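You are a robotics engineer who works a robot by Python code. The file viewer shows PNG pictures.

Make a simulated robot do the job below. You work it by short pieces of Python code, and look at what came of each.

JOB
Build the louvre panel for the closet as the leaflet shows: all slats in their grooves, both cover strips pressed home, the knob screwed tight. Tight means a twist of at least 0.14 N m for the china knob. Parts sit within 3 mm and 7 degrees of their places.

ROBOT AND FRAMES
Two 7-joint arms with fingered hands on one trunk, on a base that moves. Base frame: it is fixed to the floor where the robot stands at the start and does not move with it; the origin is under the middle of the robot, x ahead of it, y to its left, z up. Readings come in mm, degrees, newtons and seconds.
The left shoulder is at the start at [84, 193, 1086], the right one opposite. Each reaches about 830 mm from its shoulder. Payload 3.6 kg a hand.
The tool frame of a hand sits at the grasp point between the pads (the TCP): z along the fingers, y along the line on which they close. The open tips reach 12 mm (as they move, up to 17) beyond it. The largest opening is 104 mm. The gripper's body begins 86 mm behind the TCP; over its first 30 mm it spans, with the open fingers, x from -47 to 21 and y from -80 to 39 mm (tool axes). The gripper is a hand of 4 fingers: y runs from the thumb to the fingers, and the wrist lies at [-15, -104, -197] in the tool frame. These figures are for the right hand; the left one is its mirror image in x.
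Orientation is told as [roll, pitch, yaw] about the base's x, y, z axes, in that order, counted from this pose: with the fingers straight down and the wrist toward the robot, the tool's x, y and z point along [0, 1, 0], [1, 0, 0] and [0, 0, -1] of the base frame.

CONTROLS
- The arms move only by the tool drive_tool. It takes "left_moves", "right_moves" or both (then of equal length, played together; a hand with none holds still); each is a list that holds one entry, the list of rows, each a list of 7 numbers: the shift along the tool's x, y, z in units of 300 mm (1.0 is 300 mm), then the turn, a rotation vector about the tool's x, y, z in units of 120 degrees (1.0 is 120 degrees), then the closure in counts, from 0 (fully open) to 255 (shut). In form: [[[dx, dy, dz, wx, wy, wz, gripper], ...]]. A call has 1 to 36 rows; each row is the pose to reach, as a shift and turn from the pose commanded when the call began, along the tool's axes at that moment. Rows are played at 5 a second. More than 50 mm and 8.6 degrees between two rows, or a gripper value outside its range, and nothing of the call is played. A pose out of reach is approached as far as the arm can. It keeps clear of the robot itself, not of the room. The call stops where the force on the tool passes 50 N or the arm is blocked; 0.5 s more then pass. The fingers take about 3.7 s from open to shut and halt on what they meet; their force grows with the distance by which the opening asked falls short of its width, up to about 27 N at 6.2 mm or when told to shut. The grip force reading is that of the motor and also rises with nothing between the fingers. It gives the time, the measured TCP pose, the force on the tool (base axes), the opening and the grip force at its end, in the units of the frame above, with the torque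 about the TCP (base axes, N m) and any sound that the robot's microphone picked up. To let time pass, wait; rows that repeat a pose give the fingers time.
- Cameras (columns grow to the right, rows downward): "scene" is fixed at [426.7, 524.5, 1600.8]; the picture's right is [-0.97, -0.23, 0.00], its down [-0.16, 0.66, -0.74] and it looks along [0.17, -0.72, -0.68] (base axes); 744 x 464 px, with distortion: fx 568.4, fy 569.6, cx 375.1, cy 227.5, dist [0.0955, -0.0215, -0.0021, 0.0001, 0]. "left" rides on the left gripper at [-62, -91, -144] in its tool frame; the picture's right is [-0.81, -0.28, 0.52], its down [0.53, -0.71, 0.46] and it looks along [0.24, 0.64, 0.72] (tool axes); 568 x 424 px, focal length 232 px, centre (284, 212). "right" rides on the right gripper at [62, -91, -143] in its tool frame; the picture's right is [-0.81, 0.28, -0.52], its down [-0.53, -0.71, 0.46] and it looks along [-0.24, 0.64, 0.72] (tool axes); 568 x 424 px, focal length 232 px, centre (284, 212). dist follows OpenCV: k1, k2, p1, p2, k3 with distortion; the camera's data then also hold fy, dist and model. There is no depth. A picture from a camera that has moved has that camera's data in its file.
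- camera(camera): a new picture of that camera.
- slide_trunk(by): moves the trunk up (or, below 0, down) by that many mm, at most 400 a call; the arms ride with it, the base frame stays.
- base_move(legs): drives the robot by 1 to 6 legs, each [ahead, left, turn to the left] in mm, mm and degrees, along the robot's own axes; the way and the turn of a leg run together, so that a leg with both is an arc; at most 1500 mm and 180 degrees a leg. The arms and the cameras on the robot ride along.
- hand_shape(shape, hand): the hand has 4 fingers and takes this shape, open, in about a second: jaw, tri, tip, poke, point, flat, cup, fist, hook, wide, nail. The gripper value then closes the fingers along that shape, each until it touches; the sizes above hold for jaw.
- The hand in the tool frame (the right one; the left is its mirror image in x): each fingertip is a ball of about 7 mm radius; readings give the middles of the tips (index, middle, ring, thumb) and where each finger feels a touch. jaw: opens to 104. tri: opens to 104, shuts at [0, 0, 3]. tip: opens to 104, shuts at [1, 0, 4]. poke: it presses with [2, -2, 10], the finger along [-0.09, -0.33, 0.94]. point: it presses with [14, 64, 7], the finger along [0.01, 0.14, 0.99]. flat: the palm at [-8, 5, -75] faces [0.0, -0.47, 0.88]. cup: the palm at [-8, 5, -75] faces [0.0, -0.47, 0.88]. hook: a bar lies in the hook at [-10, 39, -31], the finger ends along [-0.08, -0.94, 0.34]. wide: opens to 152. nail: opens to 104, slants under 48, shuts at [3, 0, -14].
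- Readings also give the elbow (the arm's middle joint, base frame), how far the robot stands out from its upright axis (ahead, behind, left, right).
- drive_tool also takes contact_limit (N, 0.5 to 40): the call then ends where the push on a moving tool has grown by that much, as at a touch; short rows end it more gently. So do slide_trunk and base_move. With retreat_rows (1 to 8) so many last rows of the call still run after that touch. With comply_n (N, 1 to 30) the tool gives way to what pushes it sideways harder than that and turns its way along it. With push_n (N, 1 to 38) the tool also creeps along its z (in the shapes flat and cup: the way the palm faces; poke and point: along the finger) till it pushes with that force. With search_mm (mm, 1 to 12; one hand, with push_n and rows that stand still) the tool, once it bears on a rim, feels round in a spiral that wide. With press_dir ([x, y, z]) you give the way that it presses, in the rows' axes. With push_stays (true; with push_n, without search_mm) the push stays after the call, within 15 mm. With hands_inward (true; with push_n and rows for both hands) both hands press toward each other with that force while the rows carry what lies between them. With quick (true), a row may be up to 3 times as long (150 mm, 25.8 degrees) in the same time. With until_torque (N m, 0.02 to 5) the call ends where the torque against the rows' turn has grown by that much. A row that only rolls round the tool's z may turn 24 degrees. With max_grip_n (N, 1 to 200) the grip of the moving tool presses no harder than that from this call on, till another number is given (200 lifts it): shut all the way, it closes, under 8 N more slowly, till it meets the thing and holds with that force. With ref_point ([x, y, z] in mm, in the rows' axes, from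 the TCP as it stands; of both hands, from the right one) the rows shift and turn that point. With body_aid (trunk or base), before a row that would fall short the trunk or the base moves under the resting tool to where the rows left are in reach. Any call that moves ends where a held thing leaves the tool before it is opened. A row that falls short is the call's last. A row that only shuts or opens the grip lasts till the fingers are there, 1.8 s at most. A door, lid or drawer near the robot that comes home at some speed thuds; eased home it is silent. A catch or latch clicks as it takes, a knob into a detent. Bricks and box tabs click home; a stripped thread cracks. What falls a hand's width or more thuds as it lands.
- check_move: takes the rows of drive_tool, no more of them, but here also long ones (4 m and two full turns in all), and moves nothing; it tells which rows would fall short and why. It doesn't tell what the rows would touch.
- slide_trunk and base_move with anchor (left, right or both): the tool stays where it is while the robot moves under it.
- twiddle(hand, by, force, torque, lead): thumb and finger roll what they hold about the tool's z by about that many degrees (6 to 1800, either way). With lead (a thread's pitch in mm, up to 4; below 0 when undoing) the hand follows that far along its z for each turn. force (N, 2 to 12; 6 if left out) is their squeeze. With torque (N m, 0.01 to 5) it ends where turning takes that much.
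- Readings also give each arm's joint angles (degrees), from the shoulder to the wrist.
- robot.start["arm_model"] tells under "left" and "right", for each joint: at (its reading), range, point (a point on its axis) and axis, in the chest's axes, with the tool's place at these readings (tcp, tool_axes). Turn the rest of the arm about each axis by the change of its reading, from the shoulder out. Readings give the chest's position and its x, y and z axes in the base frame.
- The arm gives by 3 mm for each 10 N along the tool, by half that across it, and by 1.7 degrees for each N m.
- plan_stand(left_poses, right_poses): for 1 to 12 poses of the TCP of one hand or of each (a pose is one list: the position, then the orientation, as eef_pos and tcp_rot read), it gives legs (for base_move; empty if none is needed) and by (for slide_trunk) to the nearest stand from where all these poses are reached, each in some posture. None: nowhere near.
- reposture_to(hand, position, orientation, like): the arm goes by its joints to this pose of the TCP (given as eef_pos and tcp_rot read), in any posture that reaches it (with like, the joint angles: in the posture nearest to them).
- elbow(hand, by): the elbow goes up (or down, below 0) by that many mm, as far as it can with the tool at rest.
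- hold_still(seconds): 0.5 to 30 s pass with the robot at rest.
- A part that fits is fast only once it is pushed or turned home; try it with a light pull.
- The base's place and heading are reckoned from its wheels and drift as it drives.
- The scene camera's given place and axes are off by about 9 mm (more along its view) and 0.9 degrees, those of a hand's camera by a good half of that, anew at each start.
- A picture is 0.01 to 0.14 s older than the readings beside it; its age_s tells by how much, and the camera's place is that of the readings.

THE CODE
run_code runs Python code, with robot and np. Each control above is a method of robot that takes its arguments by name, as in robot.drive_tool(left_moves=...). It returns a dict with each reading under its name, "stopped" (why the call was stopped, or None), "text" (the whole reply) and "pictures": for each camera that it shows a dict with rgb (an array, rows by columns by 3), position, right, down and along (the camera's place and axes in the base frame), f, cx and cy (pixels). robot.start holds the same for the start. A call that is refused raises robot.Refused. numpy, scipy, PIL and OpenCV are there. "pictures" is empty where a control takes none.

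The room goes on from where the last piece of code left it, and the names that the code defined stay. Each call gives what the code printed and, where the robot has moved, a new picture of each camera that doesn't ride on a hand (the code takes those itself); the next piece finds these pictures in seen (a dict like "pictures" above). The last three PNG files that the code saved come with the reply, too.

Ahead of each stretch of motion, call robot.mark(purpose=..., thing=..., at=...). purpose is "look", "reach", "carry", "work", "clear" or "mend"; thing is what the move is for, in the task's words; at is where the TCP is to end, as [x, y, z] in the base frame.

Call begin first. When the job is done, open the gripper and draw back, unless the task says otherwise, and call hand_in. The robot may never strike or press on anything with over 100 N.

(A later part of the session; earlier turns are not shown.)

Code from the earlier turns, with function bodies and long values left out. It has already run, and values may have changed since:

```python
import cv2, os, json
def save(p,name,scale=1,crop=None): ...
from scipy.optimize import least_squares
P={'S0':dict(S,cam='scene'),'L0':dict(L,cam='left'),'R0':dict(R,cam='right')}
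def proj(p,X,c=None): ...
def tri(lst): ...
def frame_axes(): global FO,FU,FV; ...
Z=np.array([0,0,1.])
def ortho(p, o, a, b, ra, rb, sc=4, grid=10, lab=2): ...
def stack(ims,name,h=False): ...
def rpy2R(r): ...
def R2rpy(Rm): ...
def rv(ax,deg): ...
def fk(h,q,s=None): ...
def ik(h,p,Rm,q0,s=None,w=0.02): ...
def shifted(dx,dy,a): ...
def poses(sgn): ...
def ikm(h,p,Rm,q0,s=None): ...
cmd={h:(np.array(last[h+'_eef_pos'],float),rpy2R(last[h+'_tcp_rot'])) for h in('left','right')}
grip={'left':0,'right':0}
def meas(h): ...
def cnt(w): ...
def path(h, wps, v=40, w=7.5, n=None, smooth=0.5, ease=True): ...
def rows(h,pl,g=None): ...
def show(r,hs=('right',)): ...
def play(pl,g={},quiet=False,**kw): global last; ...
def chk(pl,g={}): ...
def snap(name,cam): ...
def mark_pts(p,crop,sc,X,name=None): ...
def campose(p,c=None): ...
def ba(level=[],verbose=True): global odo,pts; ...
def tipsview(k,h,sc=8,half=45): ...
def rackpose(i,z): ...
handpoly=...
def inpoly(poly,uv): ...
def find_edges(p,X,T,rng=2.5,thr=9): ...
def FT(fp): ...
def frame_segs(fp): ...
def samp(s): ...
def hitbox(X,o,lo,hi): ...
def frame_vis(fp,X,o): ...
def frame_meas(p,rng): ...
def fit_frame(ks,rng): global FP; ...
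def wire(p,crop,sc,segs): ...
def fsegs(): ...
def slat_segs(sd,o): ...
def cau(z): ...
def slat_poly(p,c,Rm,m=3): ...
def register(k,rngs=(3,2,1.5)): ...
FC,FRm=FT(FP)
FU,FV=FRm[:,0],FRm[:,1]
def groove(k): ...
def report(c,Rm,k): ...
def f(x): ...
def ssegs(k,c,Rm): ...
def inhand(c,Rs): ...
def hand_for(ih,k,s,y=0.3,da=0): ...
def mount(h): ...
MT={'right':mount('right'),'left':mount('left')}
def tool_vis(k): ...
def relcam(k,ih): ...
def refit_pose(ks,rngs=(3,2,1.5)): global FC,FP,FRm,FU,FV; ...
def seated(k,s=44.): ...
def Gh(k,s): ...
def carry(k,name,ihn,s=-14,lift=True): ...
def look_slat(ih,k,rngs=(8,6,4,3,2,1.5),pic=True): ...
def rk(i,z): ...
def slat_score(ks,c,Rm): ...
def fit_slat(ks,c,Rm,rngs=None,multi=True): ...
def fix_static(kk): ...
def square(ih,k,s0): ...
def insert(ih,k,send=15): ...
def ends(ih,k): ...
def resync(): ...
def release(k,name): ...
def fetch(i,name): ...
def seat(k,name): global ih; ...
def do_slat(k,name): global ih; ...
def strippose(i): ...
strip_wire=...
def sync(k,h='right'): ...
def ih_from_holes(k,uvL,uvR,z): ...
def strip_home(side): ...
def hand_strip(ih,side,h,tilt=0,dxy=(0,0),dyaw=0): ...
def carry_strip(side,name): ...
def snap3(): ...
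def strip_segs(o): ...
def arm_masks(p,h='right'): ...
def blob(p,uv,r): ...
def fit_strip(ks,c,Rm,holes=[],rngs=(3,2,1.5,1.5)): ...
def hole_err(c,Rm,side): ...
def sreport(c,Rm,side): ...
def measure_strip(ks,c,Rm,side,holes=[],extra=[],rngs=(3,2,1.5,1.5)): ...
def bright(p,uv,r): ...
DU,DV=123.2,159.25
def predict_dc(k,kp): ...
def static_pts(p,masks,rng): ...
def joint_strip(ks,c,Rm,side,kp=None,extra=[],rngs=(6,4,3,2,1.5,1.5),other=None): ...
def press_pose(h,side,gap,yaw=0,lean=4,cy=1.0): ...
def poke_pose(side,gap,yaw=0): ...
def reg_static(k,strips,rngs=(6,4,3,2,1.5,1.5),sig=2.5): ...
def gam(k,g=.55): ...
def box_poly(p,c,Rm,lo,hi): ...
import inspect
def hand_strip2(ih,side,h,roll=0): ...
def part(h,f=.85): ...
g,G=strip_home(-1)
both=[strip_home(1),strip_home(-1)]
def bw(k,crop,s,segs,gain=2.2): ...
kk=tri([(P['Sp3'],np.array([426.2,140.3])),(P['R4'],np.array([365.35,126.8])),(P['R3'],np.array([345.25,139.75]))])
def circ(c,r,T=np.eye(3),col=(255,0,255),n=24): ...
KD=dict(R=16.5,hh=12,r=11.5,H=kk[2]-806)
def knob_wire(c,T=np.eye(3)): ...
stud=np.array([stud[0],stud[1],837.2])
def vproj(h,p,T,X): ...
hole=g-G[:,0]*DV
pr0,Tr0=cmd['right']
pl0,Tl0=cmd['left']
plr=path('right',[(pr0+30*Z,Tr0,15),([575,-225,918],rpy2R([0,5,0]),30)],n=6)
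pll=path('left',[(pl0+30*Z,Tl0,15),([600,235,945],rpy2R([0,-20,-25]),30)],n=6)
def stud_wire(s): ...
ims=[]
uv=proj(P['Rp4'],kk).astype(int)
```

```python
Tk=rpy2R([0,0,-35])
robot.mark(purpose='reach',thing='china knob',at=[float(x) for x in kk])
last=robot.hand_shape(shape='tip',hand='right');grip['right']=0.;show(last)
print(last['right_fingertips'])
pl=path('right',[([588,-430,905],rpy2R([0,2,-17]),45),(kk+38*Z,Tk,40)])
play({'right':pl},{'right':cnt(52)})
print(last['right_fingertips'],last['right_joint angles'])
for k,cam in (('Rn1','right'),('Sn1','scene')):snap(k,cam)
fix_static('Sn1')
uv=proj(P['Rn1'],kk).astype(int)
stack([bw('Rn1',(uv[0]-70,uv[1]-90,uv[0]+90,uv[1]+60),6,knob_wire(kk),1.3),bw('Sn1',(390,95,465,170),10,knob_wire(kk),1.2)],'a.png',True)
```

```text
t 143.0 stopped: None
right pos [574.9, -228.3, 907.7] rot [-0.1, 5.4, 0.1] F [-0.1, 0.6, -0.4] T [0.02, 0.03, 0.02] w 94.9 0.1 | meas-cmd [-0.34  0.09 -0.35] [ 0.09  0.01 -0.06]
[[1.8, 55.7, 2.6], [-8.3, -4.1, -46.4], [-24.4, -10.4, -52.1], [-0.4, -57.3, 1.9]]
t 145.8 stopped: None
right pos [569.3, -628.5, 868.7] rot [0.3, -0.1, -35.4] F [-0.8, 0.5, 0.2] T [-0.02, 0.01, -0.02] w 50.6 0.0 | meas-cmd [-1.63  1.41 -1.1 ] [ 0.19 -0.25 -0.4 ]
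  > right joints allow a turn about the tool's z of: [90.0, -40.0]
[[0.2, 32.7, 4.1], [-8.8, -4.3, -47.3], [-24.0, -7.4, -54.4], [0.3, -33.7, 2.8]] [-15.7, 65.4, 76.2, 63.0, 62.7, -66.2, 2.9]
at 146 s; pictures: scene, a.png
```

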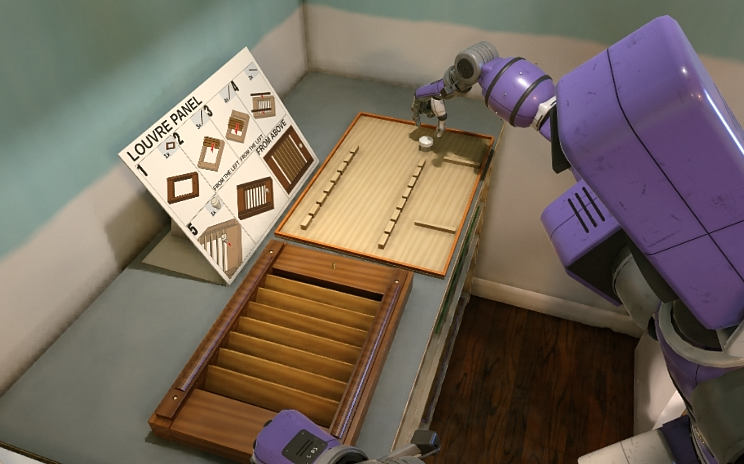

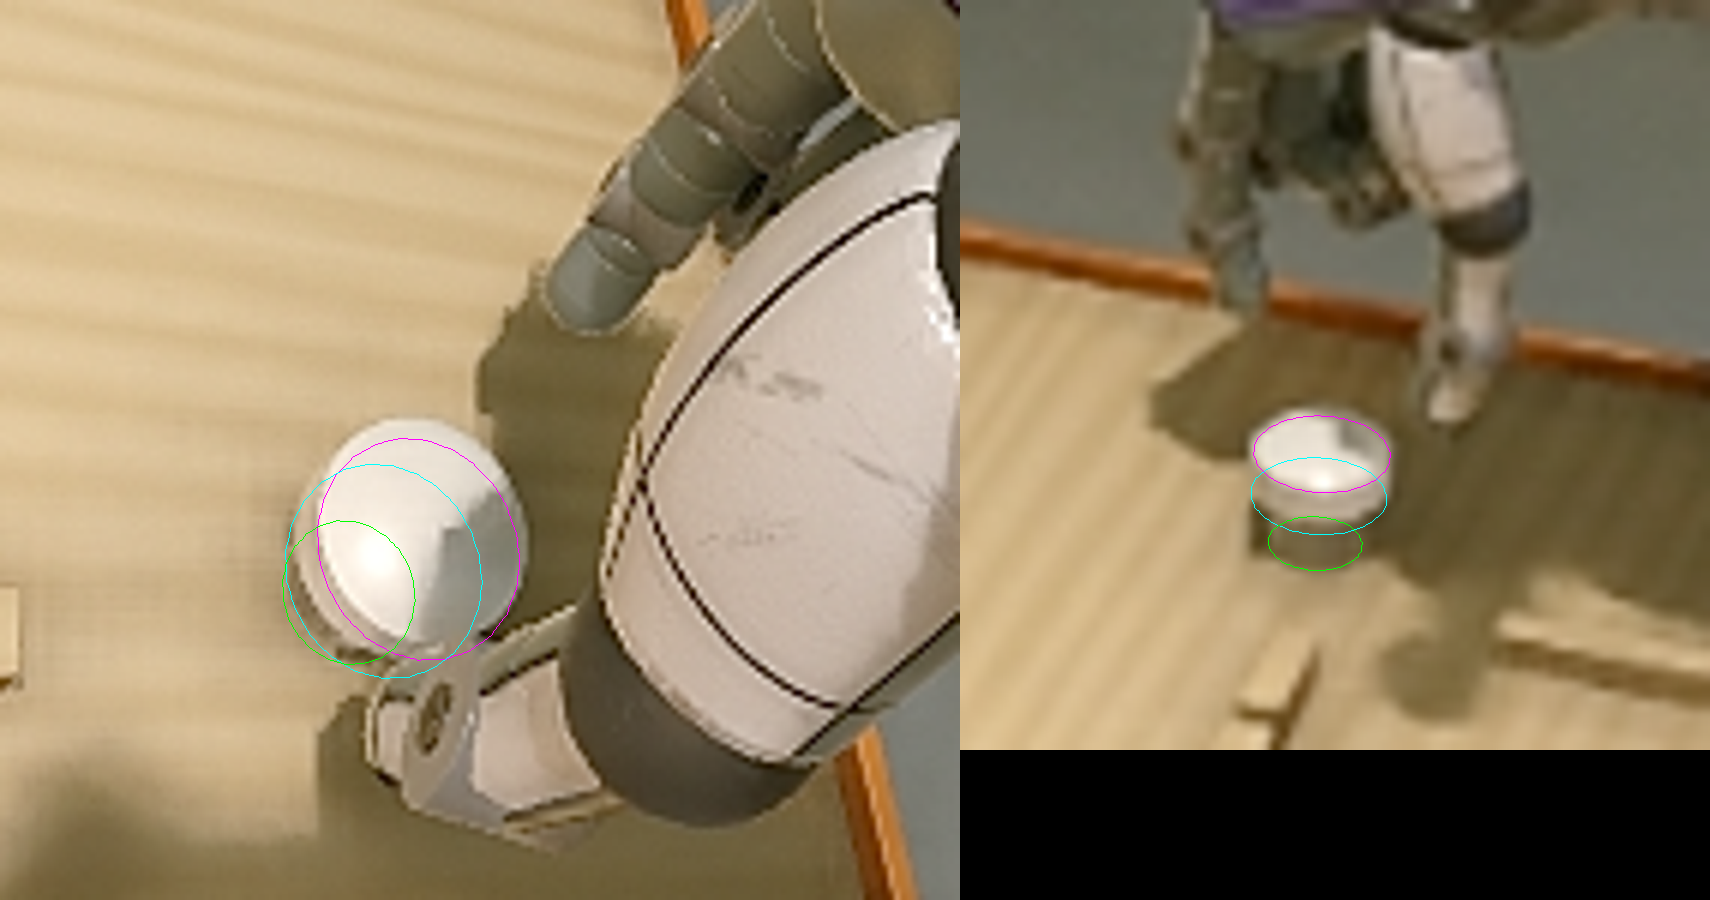

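```python
def fit_rim(k,c,R=17.,T=np.eye(3),fixR=False,zs=1.,rngs=(5,3,2,1.5),arc=None,thr=10):
    p=P[k];a=np.linspace(0,2*np.pi,60,endpoint=False);U=np.c_[np.cos(a),np.sin(a),0*a]@T.T;Tn=np.c_[-np.sin(a),np.cos(a),0*a]@T.T;c0=c.copy()
    hp=handpoly.pop(p['cam'],None)
    try:
        for rng in rngs:
            ok,e,n=find_edges(p,c+R*U,Tn,rng,thr)
            if arc is not None:ok&=arc(proj(p,c+R*U))
            f=lambda x:np.r_[cau(((proj(p,x[:3]+x[3]*U[ok])-e[ok])*n[ok]).sum(1)/(.2*rng)),(x[2]-c0[2])/zs,(x[3]-R)*(100 if fixR else .01)]
            s=least_squares(f,np.r_[c,R]);c,R=s.x[:3],s.x[3]
    finally:
        if hp is not None:handpoly[p['cam']]=hp
    print(k,ok.sum(),np.median(np.abs(s.fun))*.3,c,R);return c,R
ck,Rk=fit_rim('Rn1',kk+[1.5,-1,0],zs=.01)
ck2,_=fit_rim('Rn1',ck,17.,fixR=True,zs=10)
cs,Rsn=fit_rim('Sp3',kk,zs=.01,rngs=(1.5,1.2))
t3=tri([(P['Sp3'],np.array([426.2,140.3])),(P['Rn1'],proj(P['Rn1'],ck))]);print('tri',t3)
P['Rn1'].setdefault('dc',np.zeros(6));pv,Tv=tool_vis('Rn1');print(pv,Tv.T@(ck-pv),Tv.T@(t3-pv))
KD.update(R=17,hh=9)
stack([bw('Rn1',(uv[0]-35,uv[1]-35,uv[0]+35,uv[1]+35),12,knob_wire(ck2),1.3),bw('Rn1',(uv[0]-35,uv[1]-35,uv[0]+35,uv[1]+35),12,[],1.)],'a.png',True)
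save(P['Rn1'],'b.png',2)
```

```text
Rn1 58 0.09792280145072826 [ 573.53 -631.29  831.8 ] 17.05728825052174
Rn1 58 0.09794372854141525 [ 573.38 -630.94  832.4 ] 17.00002611085327
Sp3 49 0.13607447314375587 [ 570.85 -631.43  831.8 ] 16.257803748855835
tri [ 572.28 -631.11  831.65]
[ 570.83 -629.58  868.02] [ 0.01  3.09 36.23] [-0.57  1.96 36.37]
at 146 s; pictures: a.png, b.png
```

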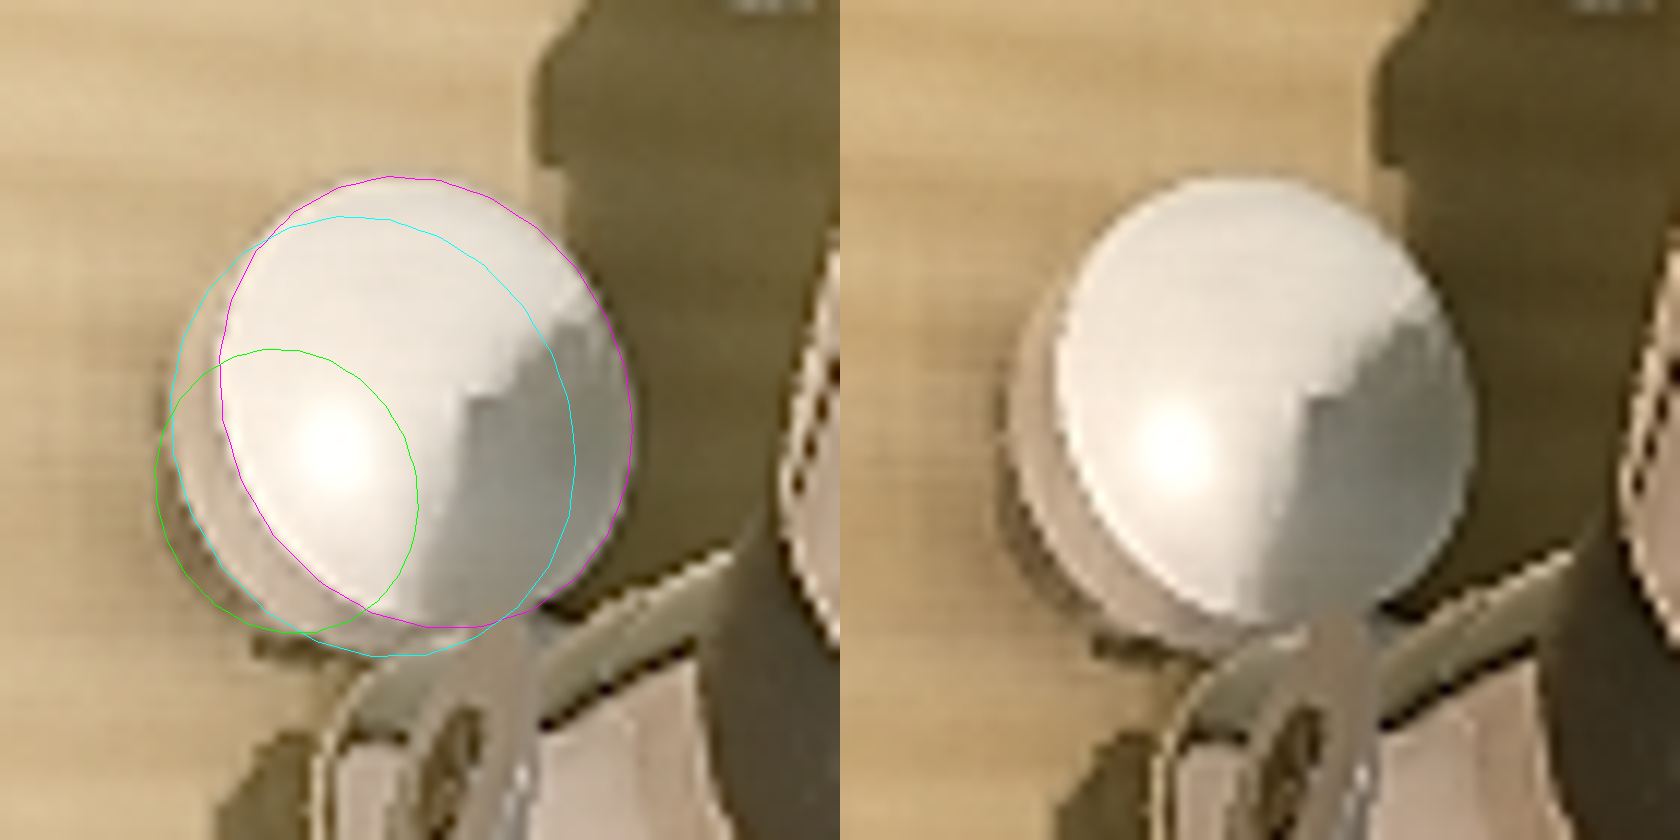

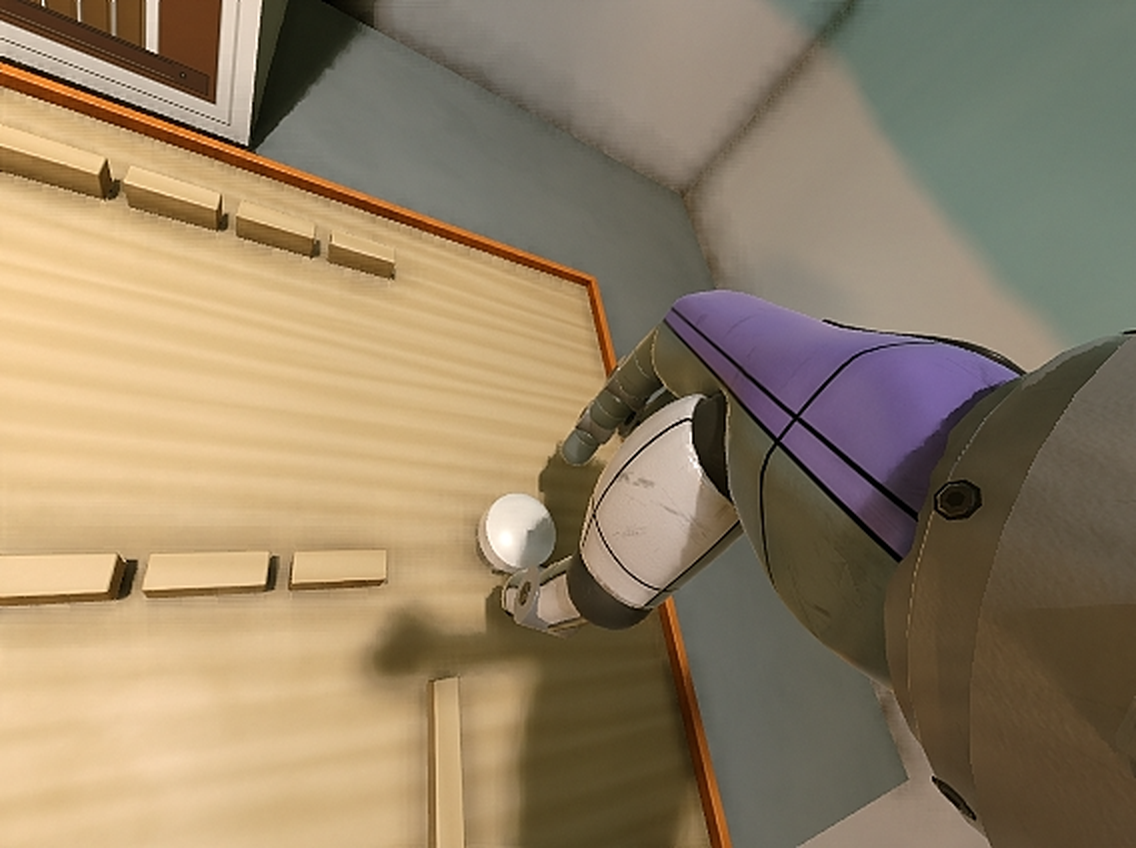

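```python
p0,T0=cmd['right'];d=Tv.T@(ck-pv)-[0.3,-0.5,-1.0]
pg=p0+T0@d
play({'right':path('right',[(pg,T0,13)])},{'right':cnt(46)})
snap('Rn2','right');P['Rn2'].setdefault('dc',np.zeros(6));pv,Tv=tool_vis('Rn2')
uv=proj(P['Rn2'],pv).astype(int)
ck,_=fit_rim('Rn2',pv+Tv@[.3,-.5,-1],17.05,fixR=True,zs=1,rngs=(3,2,1.5),arc=lambda u:u[:,0]<uv[0]+6);print(Tv.T@(ck-pv),last['right_fingertips'])
snap('Sn2','scene');fix_static('Sn2')
stack([bw('Rn2',(uv[0]-60,uv[1]-60,uv[0]+60,uv[1]+60),7,knob_wire(ck),1.3),bw('Sn2',(390,95,465,170),10,[],1.2)],'a.png',True)
```

```text
t 147.1 stopped: None
right pos [572.4, -631.6, 831.2] rot [0.2, -0.2, -35.4] F [-0.5, -0.5, 0.2] T [0.02, 0.01, -0.01] w 46.3 0.2 | meas-cmd [-1.3   0.6  -1.36] [ 0.05 -0.28 -0.4 ]
  > right joints allow a turn about the tool's z of: [80.0, -30.0]
Rn2 35 0.087433543722246 [ 572.15 -630.2   832.34] 17.05049623492324
[-0.06 -0.65 -1.27] [[-0.2, 29.2, 3.8], [-8.8, -4.3, -47.3], [-24.0, -7.4, -54.4], [-0.1, -31.2, 2.4]]
at 147 s; pictures: scene, a.png
```

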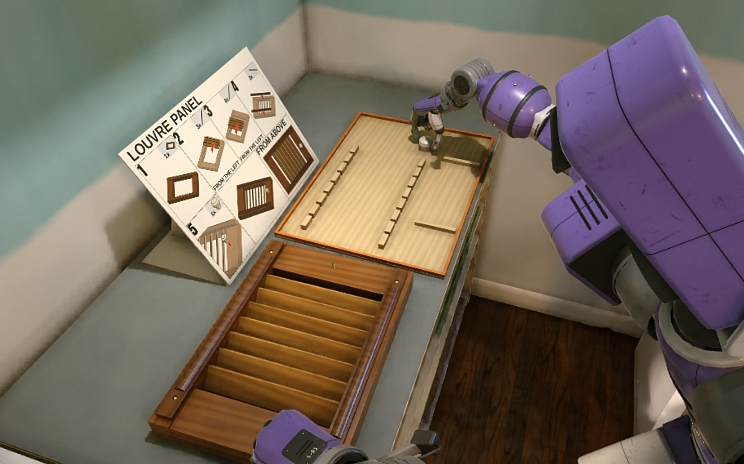

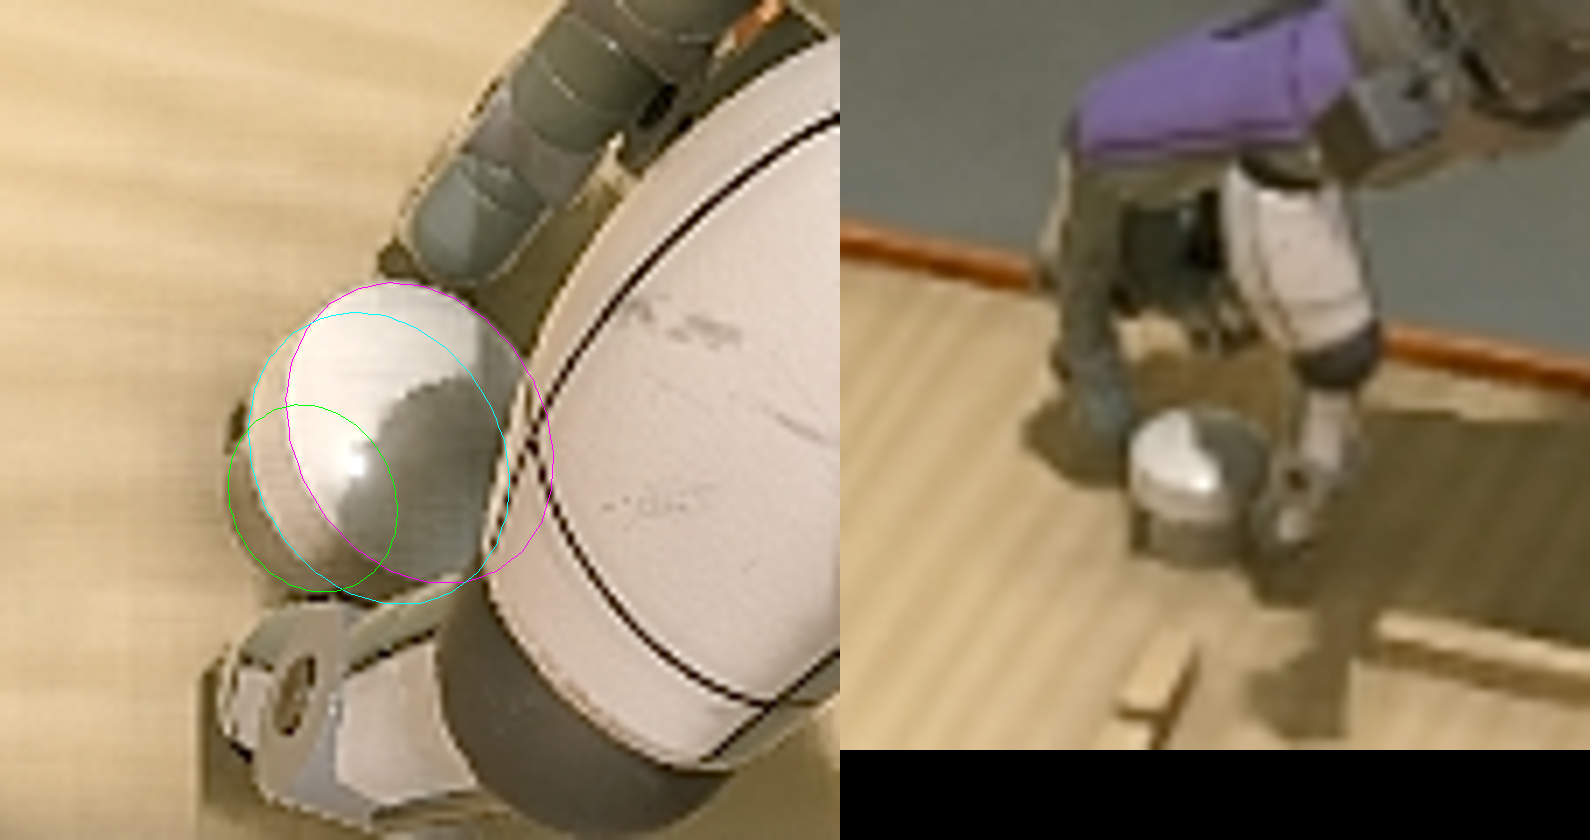

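```python
play({'right':[cmd['right']]},{'right':255},max_grip_n=8)
def knob_look(name):
    kr,ksn,kl='R'+name,'S'+name,'L'+name
    snap(kr,'right');P[kr].setdefault('dc',np.zeros(6));snap(ksn,'scene');fix_static(ksn);snap(kl,'left')
    pv,Tv=tool_vis(kr);uv=proj(P[kr],pv).astype(int)
    ck,_=fit_rim(kr,pv+Tv@kin,17.05,T=Tv@np.diag([1,-1,-1.]),fixR=True,zs=1,rngs=(3,2,1.5),arc=lambda u:(u[:,0]<uv[0]+8)&(u[:,1]<uv[1]+14));print('in hand',Tv.T@(ck-pv),last['right_fingertips'])
    us=proj(P[ksn],ck).astype(int)
    stack([bw(kr,(uv[0]-50,uv[1]-50,uv[0]+50,uv[1]+50),8,knob_wire(ck),1.3),bw(ksn,(us[0]-28,us[1]-28,us[0]+28,us[1]+28),14,knob_wire(ck),1.2)],'a.png',True)
    return Tv.T@(ck-pv)
kin=np.array([0,-.6,-1.2]);kin=knob_look('n3')
```

```text
t 148.8 stopped: None
right pos [572.3, -631.8, 831.1] rot [0.2, -0.2, -35.4] F [-0.9, 0.2, 0.1] T [0.02, 0.01, 0.01] w 30.2 8.0 | meas-cmd [-1.4   0.4  -1.46] [ 0.05 -0.28 -0.4 ]
  > left_mean force: [-0.01, 0.14, 0.1]
  > right_mean force: [-0.03, 0.12, 0.12]
  > right_touch: [[0.6, 16.2, 4.2], -, -, [0.7, -18.0, 3.8]]
  > right joints allow a turn about the tool's z of: [80.0, -30.0]
Rn3 26 0.06294303701172813 [ 572.3  -630.52  831.81] 17.04938827018727
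in hand [-0.04 -0.23 -0.85] [[0.0, 19.9, 3.9], [-8.9, -3.8, -53.3], [-25.1, -7.3, -61.2], [-0.2, -22.9, 3.0]]
at 149 s; pictures: scene, a.png
```

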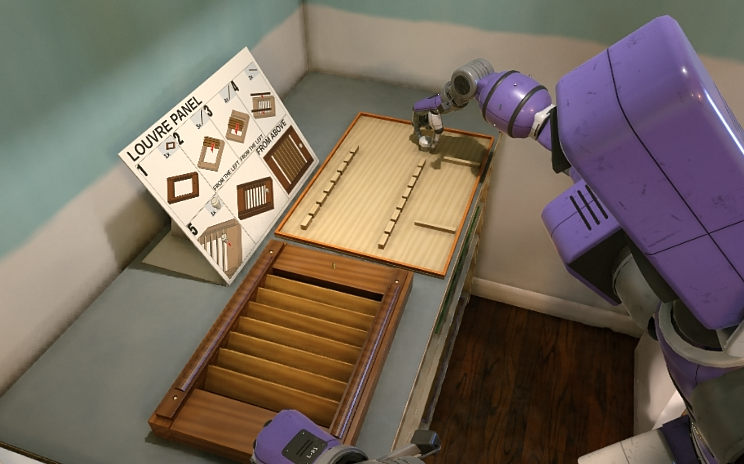

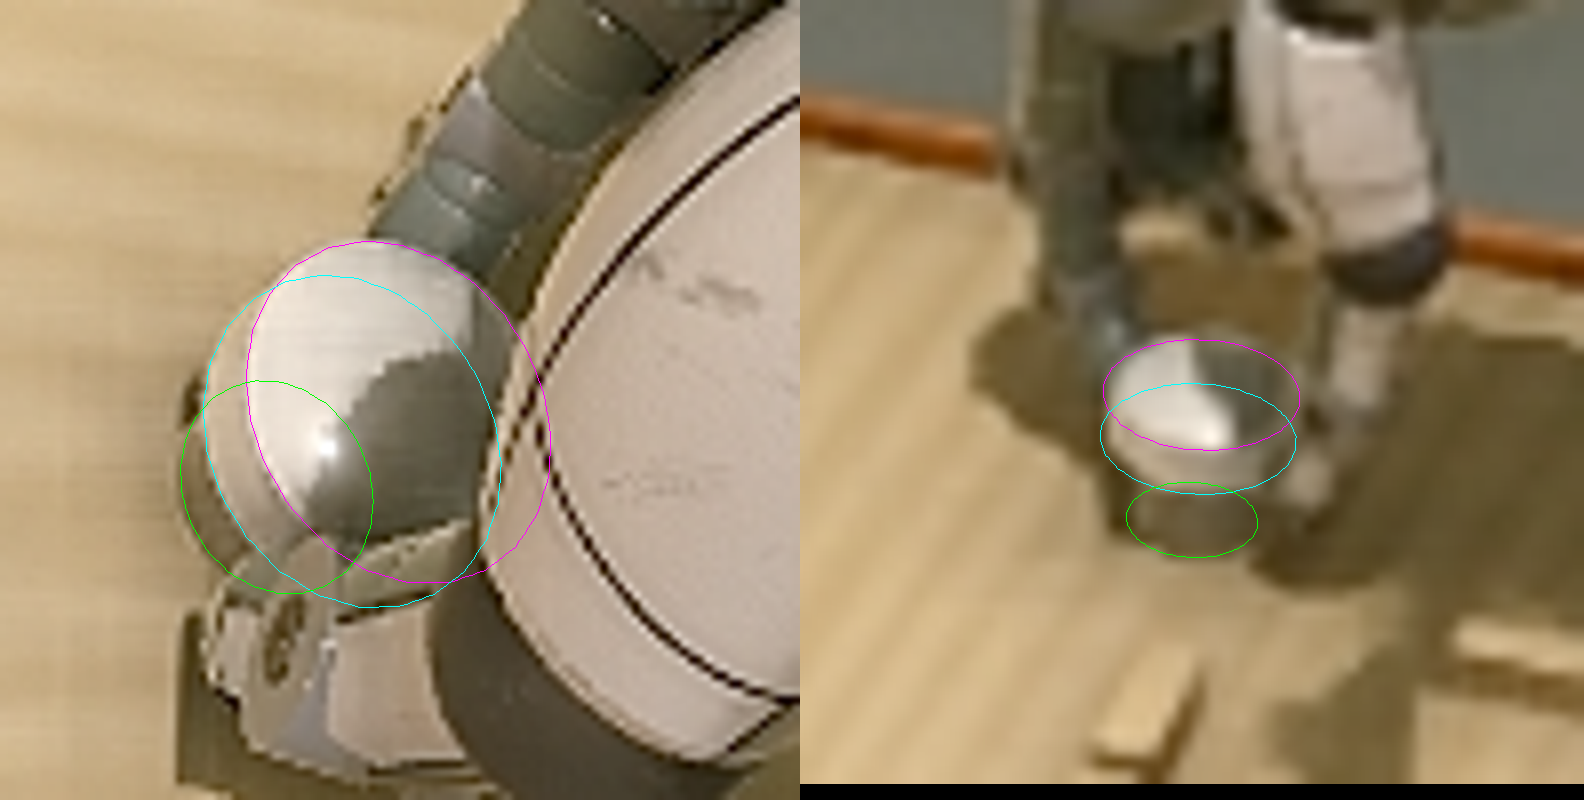

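```python
sync('Rn3');p0,T0=cmd['right'];Ts=rpy2R([0,0,5])
def knob_hand(h,T=None):
    T=Ts if T is None else T
    return stud+(h+KD['H'])*Z-T@kin,T
tg=knob_hand(22)
pl=path('right',[(p0+28*Z,T0,12),([600,-520,895],rpy2R([0,0,-26]),40),(tg[0]+[-8,-40,22],Ts,42),(tg[0],Ts,20)])
chk({'right':pl});print(np.array([a[0] for a in pl]).round())
robot.mark(purpose='carry',thing='china knob',at=[float(x) for x in knob_hand(8)[0]])
play({'right':pl})
kin=knob_look('n4')
print(reg_static('Rn4',both),tool_vis('Rn4')[0],R2rpy(tool_vis('Rn4')[1]),last['right_joint angles'])
wire(P['Rn4'],(0,0,568,424),2.5,fsegs()[:9]+stud_wire(stud)).save('b.png')
save(P['Ln4'],'c.png',2)
```

```text
every row is in reach
right fingertips at the last pose, as now bent (base frame): [[689.0, -164.0, 880.0], [666.0, -175.0, 937.0], [665.0, -191.0, 945.0], [647.0, -168.0, 881.0]]
[[ 572. -631.  837.]
 [ 572. -631.  848.]
 [ 575. -623.  860.]
 [ 582. -594.  871.]
 [ 590. -558.  883.]
 [ 599. -522.  892.]
 [ 607. -484.  896.]
 [ 615. -445.  898.]
 [ 623. -406.  899.]
 [ 630. -366.  900.]
 [ 638. -327.  902.]
 [ 646. -288.  903.]
 [ 653. -248.  905.]
 [ 660. -213.  904.]
 [ 665. -191.  898.]
 [ 668. -174.  889.]
 [ 670. -166.  884.]]
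t 152.6 stopped: None
right pos [668.6, -164.9, 883.1] rot [-0.3, 0.2, 4.9] F [-0.2, -0.5, -0.8] T [0.0, 0.0, -0.01] w 28.9 8.3 | meas-cmd [-1.11  1.11 -1.04] [-0.32  0.17 -0.1 ]
  > right_touch: [[0.2, 16.0, 4.4], -, -, [-0.2, -17.6, 3.2]]
  > right joints allow a turn about the tool's z of: [140.0, -200.0]
Rn4 19 0.07424348474216858 [ 670.16 -163.65  884.22] 17.050453896901296
in hand [ 0.07 -0.43 -1.13] [[0.0, 19.9, 3.9], [-9.2, -2.8, -57.6], [-24.5, -3.6, -64.5], [-0.2, -22.9, 3.0]]
(96, np.float64(0.12), array([ 1.74, -0.53, -0.33, -0.1 ,  0.28, -0.17])) [ 671.42 -165.57  884.9 ] [-0.52  0.    5.  ] [-18.2, 90.5, 50.7, 118.5, 62.0, -63.7, 50.6]
at 153 s; pictures: scene, a.png, b.png, c.png
```

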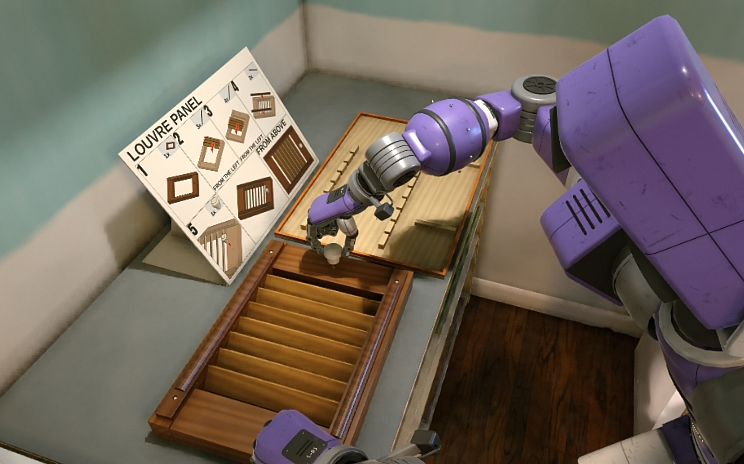

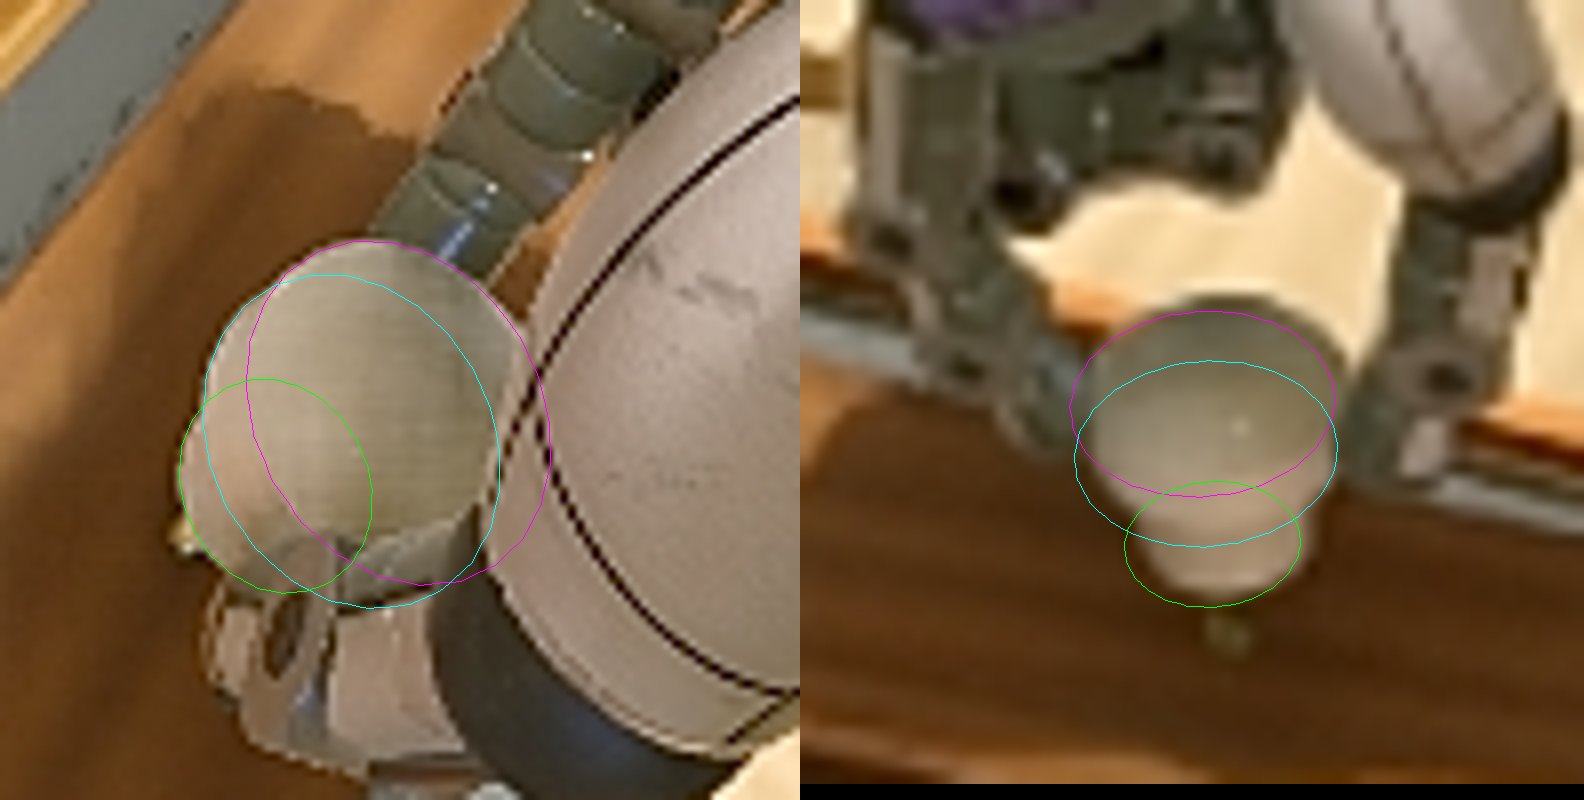

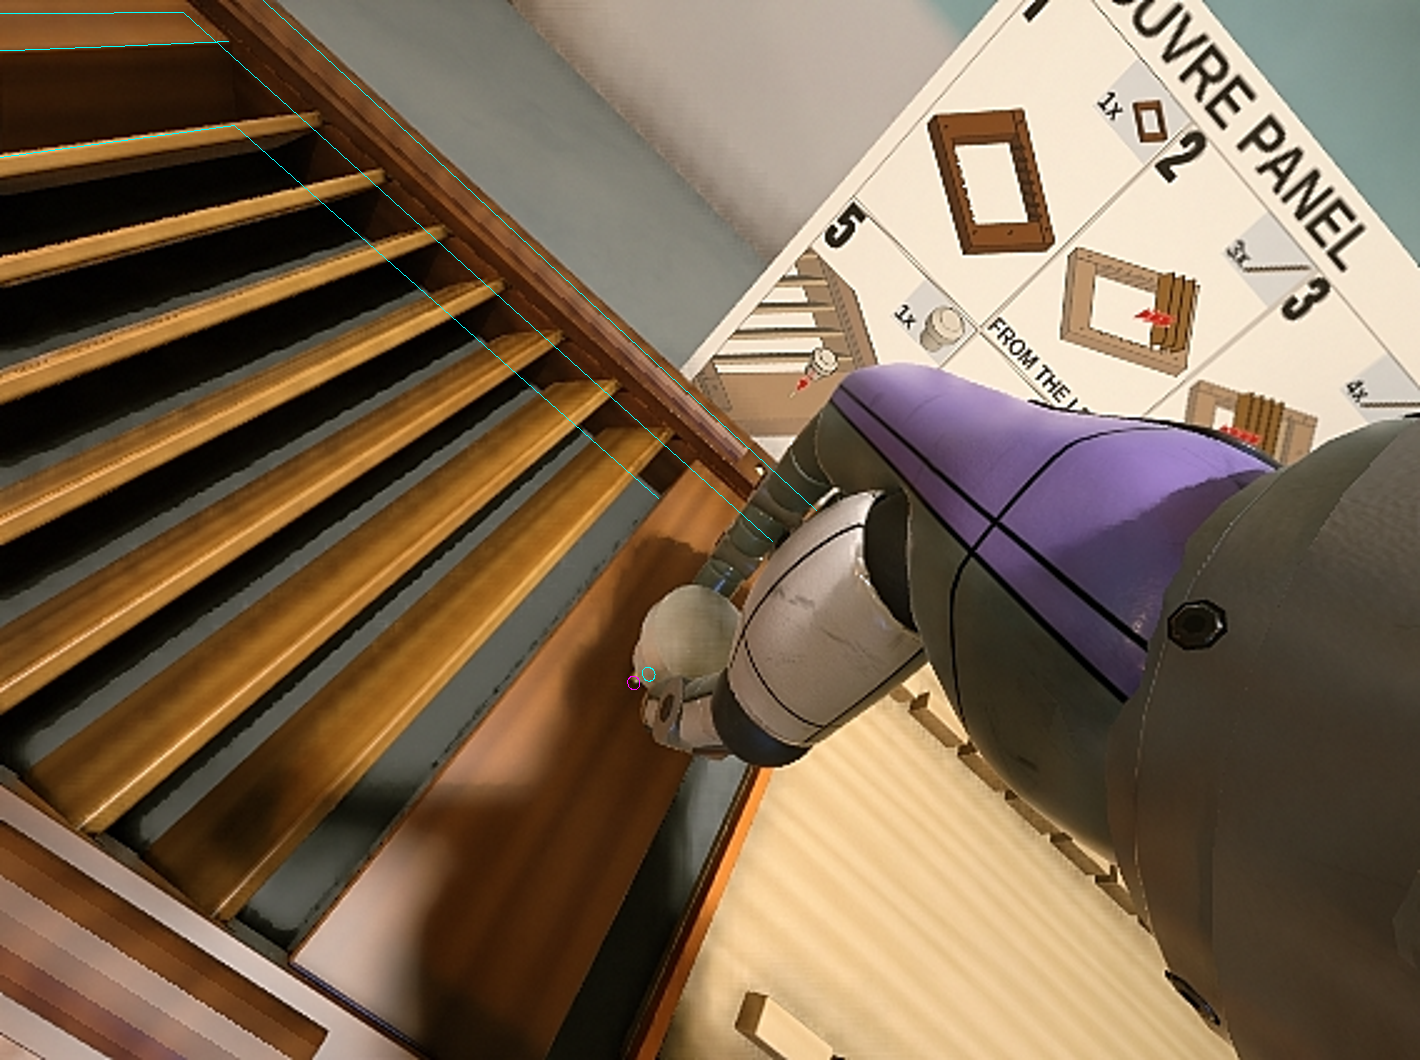

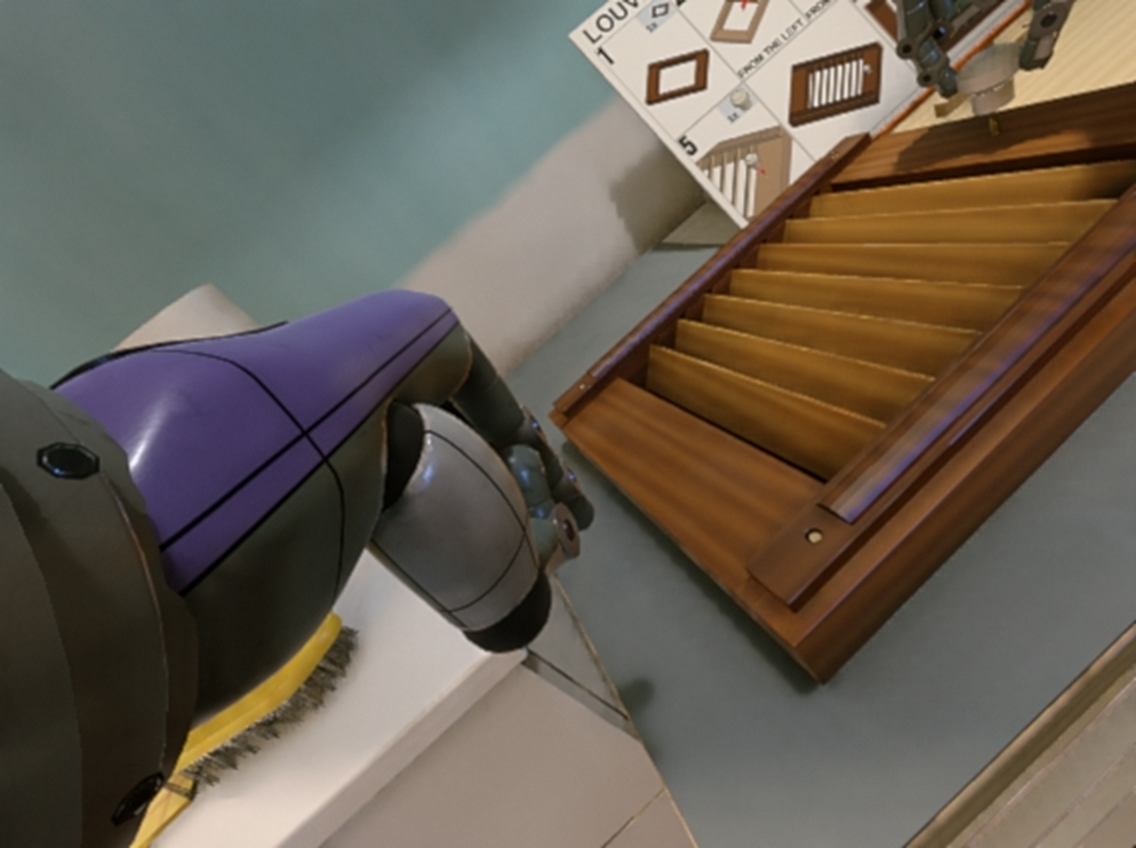

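```python
def fixL(k):
    for a in('position','right','down','along','dc','Rm'):P[k][a]=P['Lp4'][a].copy()
fixL('Ln4')
pv,Tv=tool_vis('Rn4');ck=pv+Tv@kin;print('knob',ck,'stud',stud)
# stud from bright/contrast centroid
def cen(k,px):
    uv=proj(P[k],stud+6*Z).astype(int);return uv-12+np.array(px)/(200/12)
st3=tri([(P['Rp4'],cen('Rp4',(203,212))),(P['Lp4'],cen('Lp4',(205,222))),(P['Sp4'],cen('Sp4',(212,215)))]);print('stud mid tri',st3)
from scipy.spatial import ConvexHull
def knob_sil(p,c,T,H,r,hh):
    a=np.linspace(0,2*np.pi,48,endpoint=False);U=np.c_[np.cos(a),np.sin(a),0*a];Tn=np.c_[-np.sin(a),np.cos(a),0*a]
    v=T.T@(campose(p)[0]-c);vh=v[:2]/np.linalg.norm(v[:2]);fr=U[:,:2]@vh;sd=np.array([-vh[1],vh[0],0])
    L=[(1,u,1.,t) for u,t,f in zip(U,Tn,fr) if f>.1]
    L+=[(1,e*sd,f,Z) for e in(1,-1) for f in(.75,.85,.95)]+[(0,e*sd,f,Z) for e in(1,-1) for f in(.2,.5,.8)]
    L+=[(0,u,1.,t) for u,t,f in zip(U,Tn,fr) if .1<f<.6]
    if p['cam']=='right':L+=[(0,u,0.,t) for u,t,f in zip(U,Tn,fr) if f<-.1]
    return L
def knob_pts(L,c,T,H,r,hh):
    return np.array([c+T@((r if k else 17.05)*u-Z*f*(H if k else hh)) for k,u,f,t in L]),np.array([T@l[3] for l in L])
def fit_knob(name,c,rngs=(2,1.5,1.2,1.2),tsig=1.5):
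    x=np.r_[c,0,0,KD['H'],KD['r'],KD['hh']];x0=x.copy();un=lambda x:(x[:3],cv2.Rodrigues(np.radians([x[3],x[4],0]))[0],*x[5:])
    hp=handpoly.pop('right')
    try:
        for rng in rngs:
            M={}
            for k in 'RSL':
                p=P[k+name];L=knob_sil(p,*un(x));X,Tn=knob_pts(L,*un(x));ok,e,n=find_edges(p,X,Tn,rng,8)
                if k=='R':
                    u=proj(p,X)-proj(p,tool_vis(k+name)[0]);ok&=(u[:,0]<10)&(u[:,1]<20)
                M[k]=([l for l,o in zip(L,ok) if o],e[ok],n[ok])
            f=lambda x:np.concatenate([(x-x0)/[5,5,5,tsig,tsig,1,1,1]]+[cau(((proj(P[k+name],knob_pts(L,*un(x))[0])-e)*n).sum(1)/(.25*rng)) for k,(L,e,n) in M.items() if len(L)])
            s=least_squares(f,x);x=s.x
    finally:handpoly['right']=hp
    c,T,H,r,hh=un(x);print([len(m[0]) for m in M.values()],np.median(np.abs(s.fun))*.3,x,'foot-stud',c-T[:,2]*H-stud)
    ims=[]
    for k,rr in(('R',34),('S',20),('L',26)):
        uv=proj(P[k+name],c-14*Z).astype(int);ims.append(bw(k+name,(uv[0]-rr,uv[1]-rr,uv[0]+rr,uv[1]+rr),280/rr,circ(c,17.05,T)+circ(c-T[:,2]*hh,17.05,T,(0,255,255))+circ(c-T[:,2]*H,r,T,(0,255,0))+stud_wire(stud),1.5))
    stack(ims,'a.png',True);return c,T,H,r,hh
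kf=fit_knob('n4',ck)
```

```text
knob [ 670.99 -165.53  886.03] stud [ 669.49 -166.07  837.2 ]
stud mid tri [ 669.32 -165.59  843.15]
[27, 40, 34] 0.17973857843627702 [ 670.37 -165.1   887.62   -2.67    2.49   29.79   10.71    8.86] foot-stud [-0.42 -0.42 20.69]
at 153 s; pictures: a.png
```

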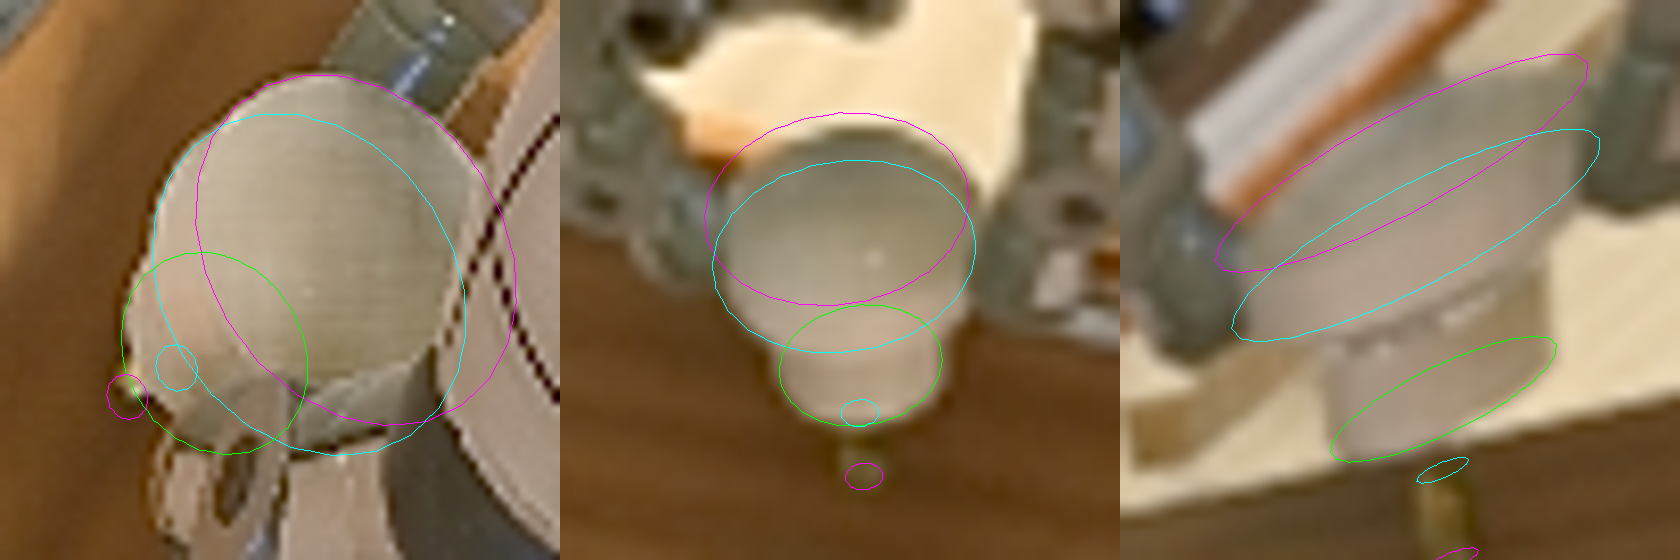

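```python
src=inspect.getsource(knob_pts).replace('17.05',"KD['R']");exec(src)
for R_ in (16.2,16.6):
    KD['R']=R_;kf=fit_knob('n4',ck-[.5,0,0.5],tsig=.2)
a=P['Rn3']['rgb'];b=P['Rn4']['rgb']
stack([bw('Rn3',(245,225,305,285),12,[],1.3),bw('Rn4',(245,225,305,285),12,[],1.3)],'b.png',True)
```

```text
[23, 41, 35] 0.18096359058454373 [ 668.79 -165.25  885.84   -0.12    0.02   27.36   10.59    8.92] foot-stud [-0.72  0.76 21.29]
[27, 41, 33] 0.1642399015436051 [ 668.33 -164.31  890.04   -0.14    0.08   30.23   10.61    9.36] foot-stud [-1.2   1.68 22.61]
at 153 s; pictures: a.png, b.png
```

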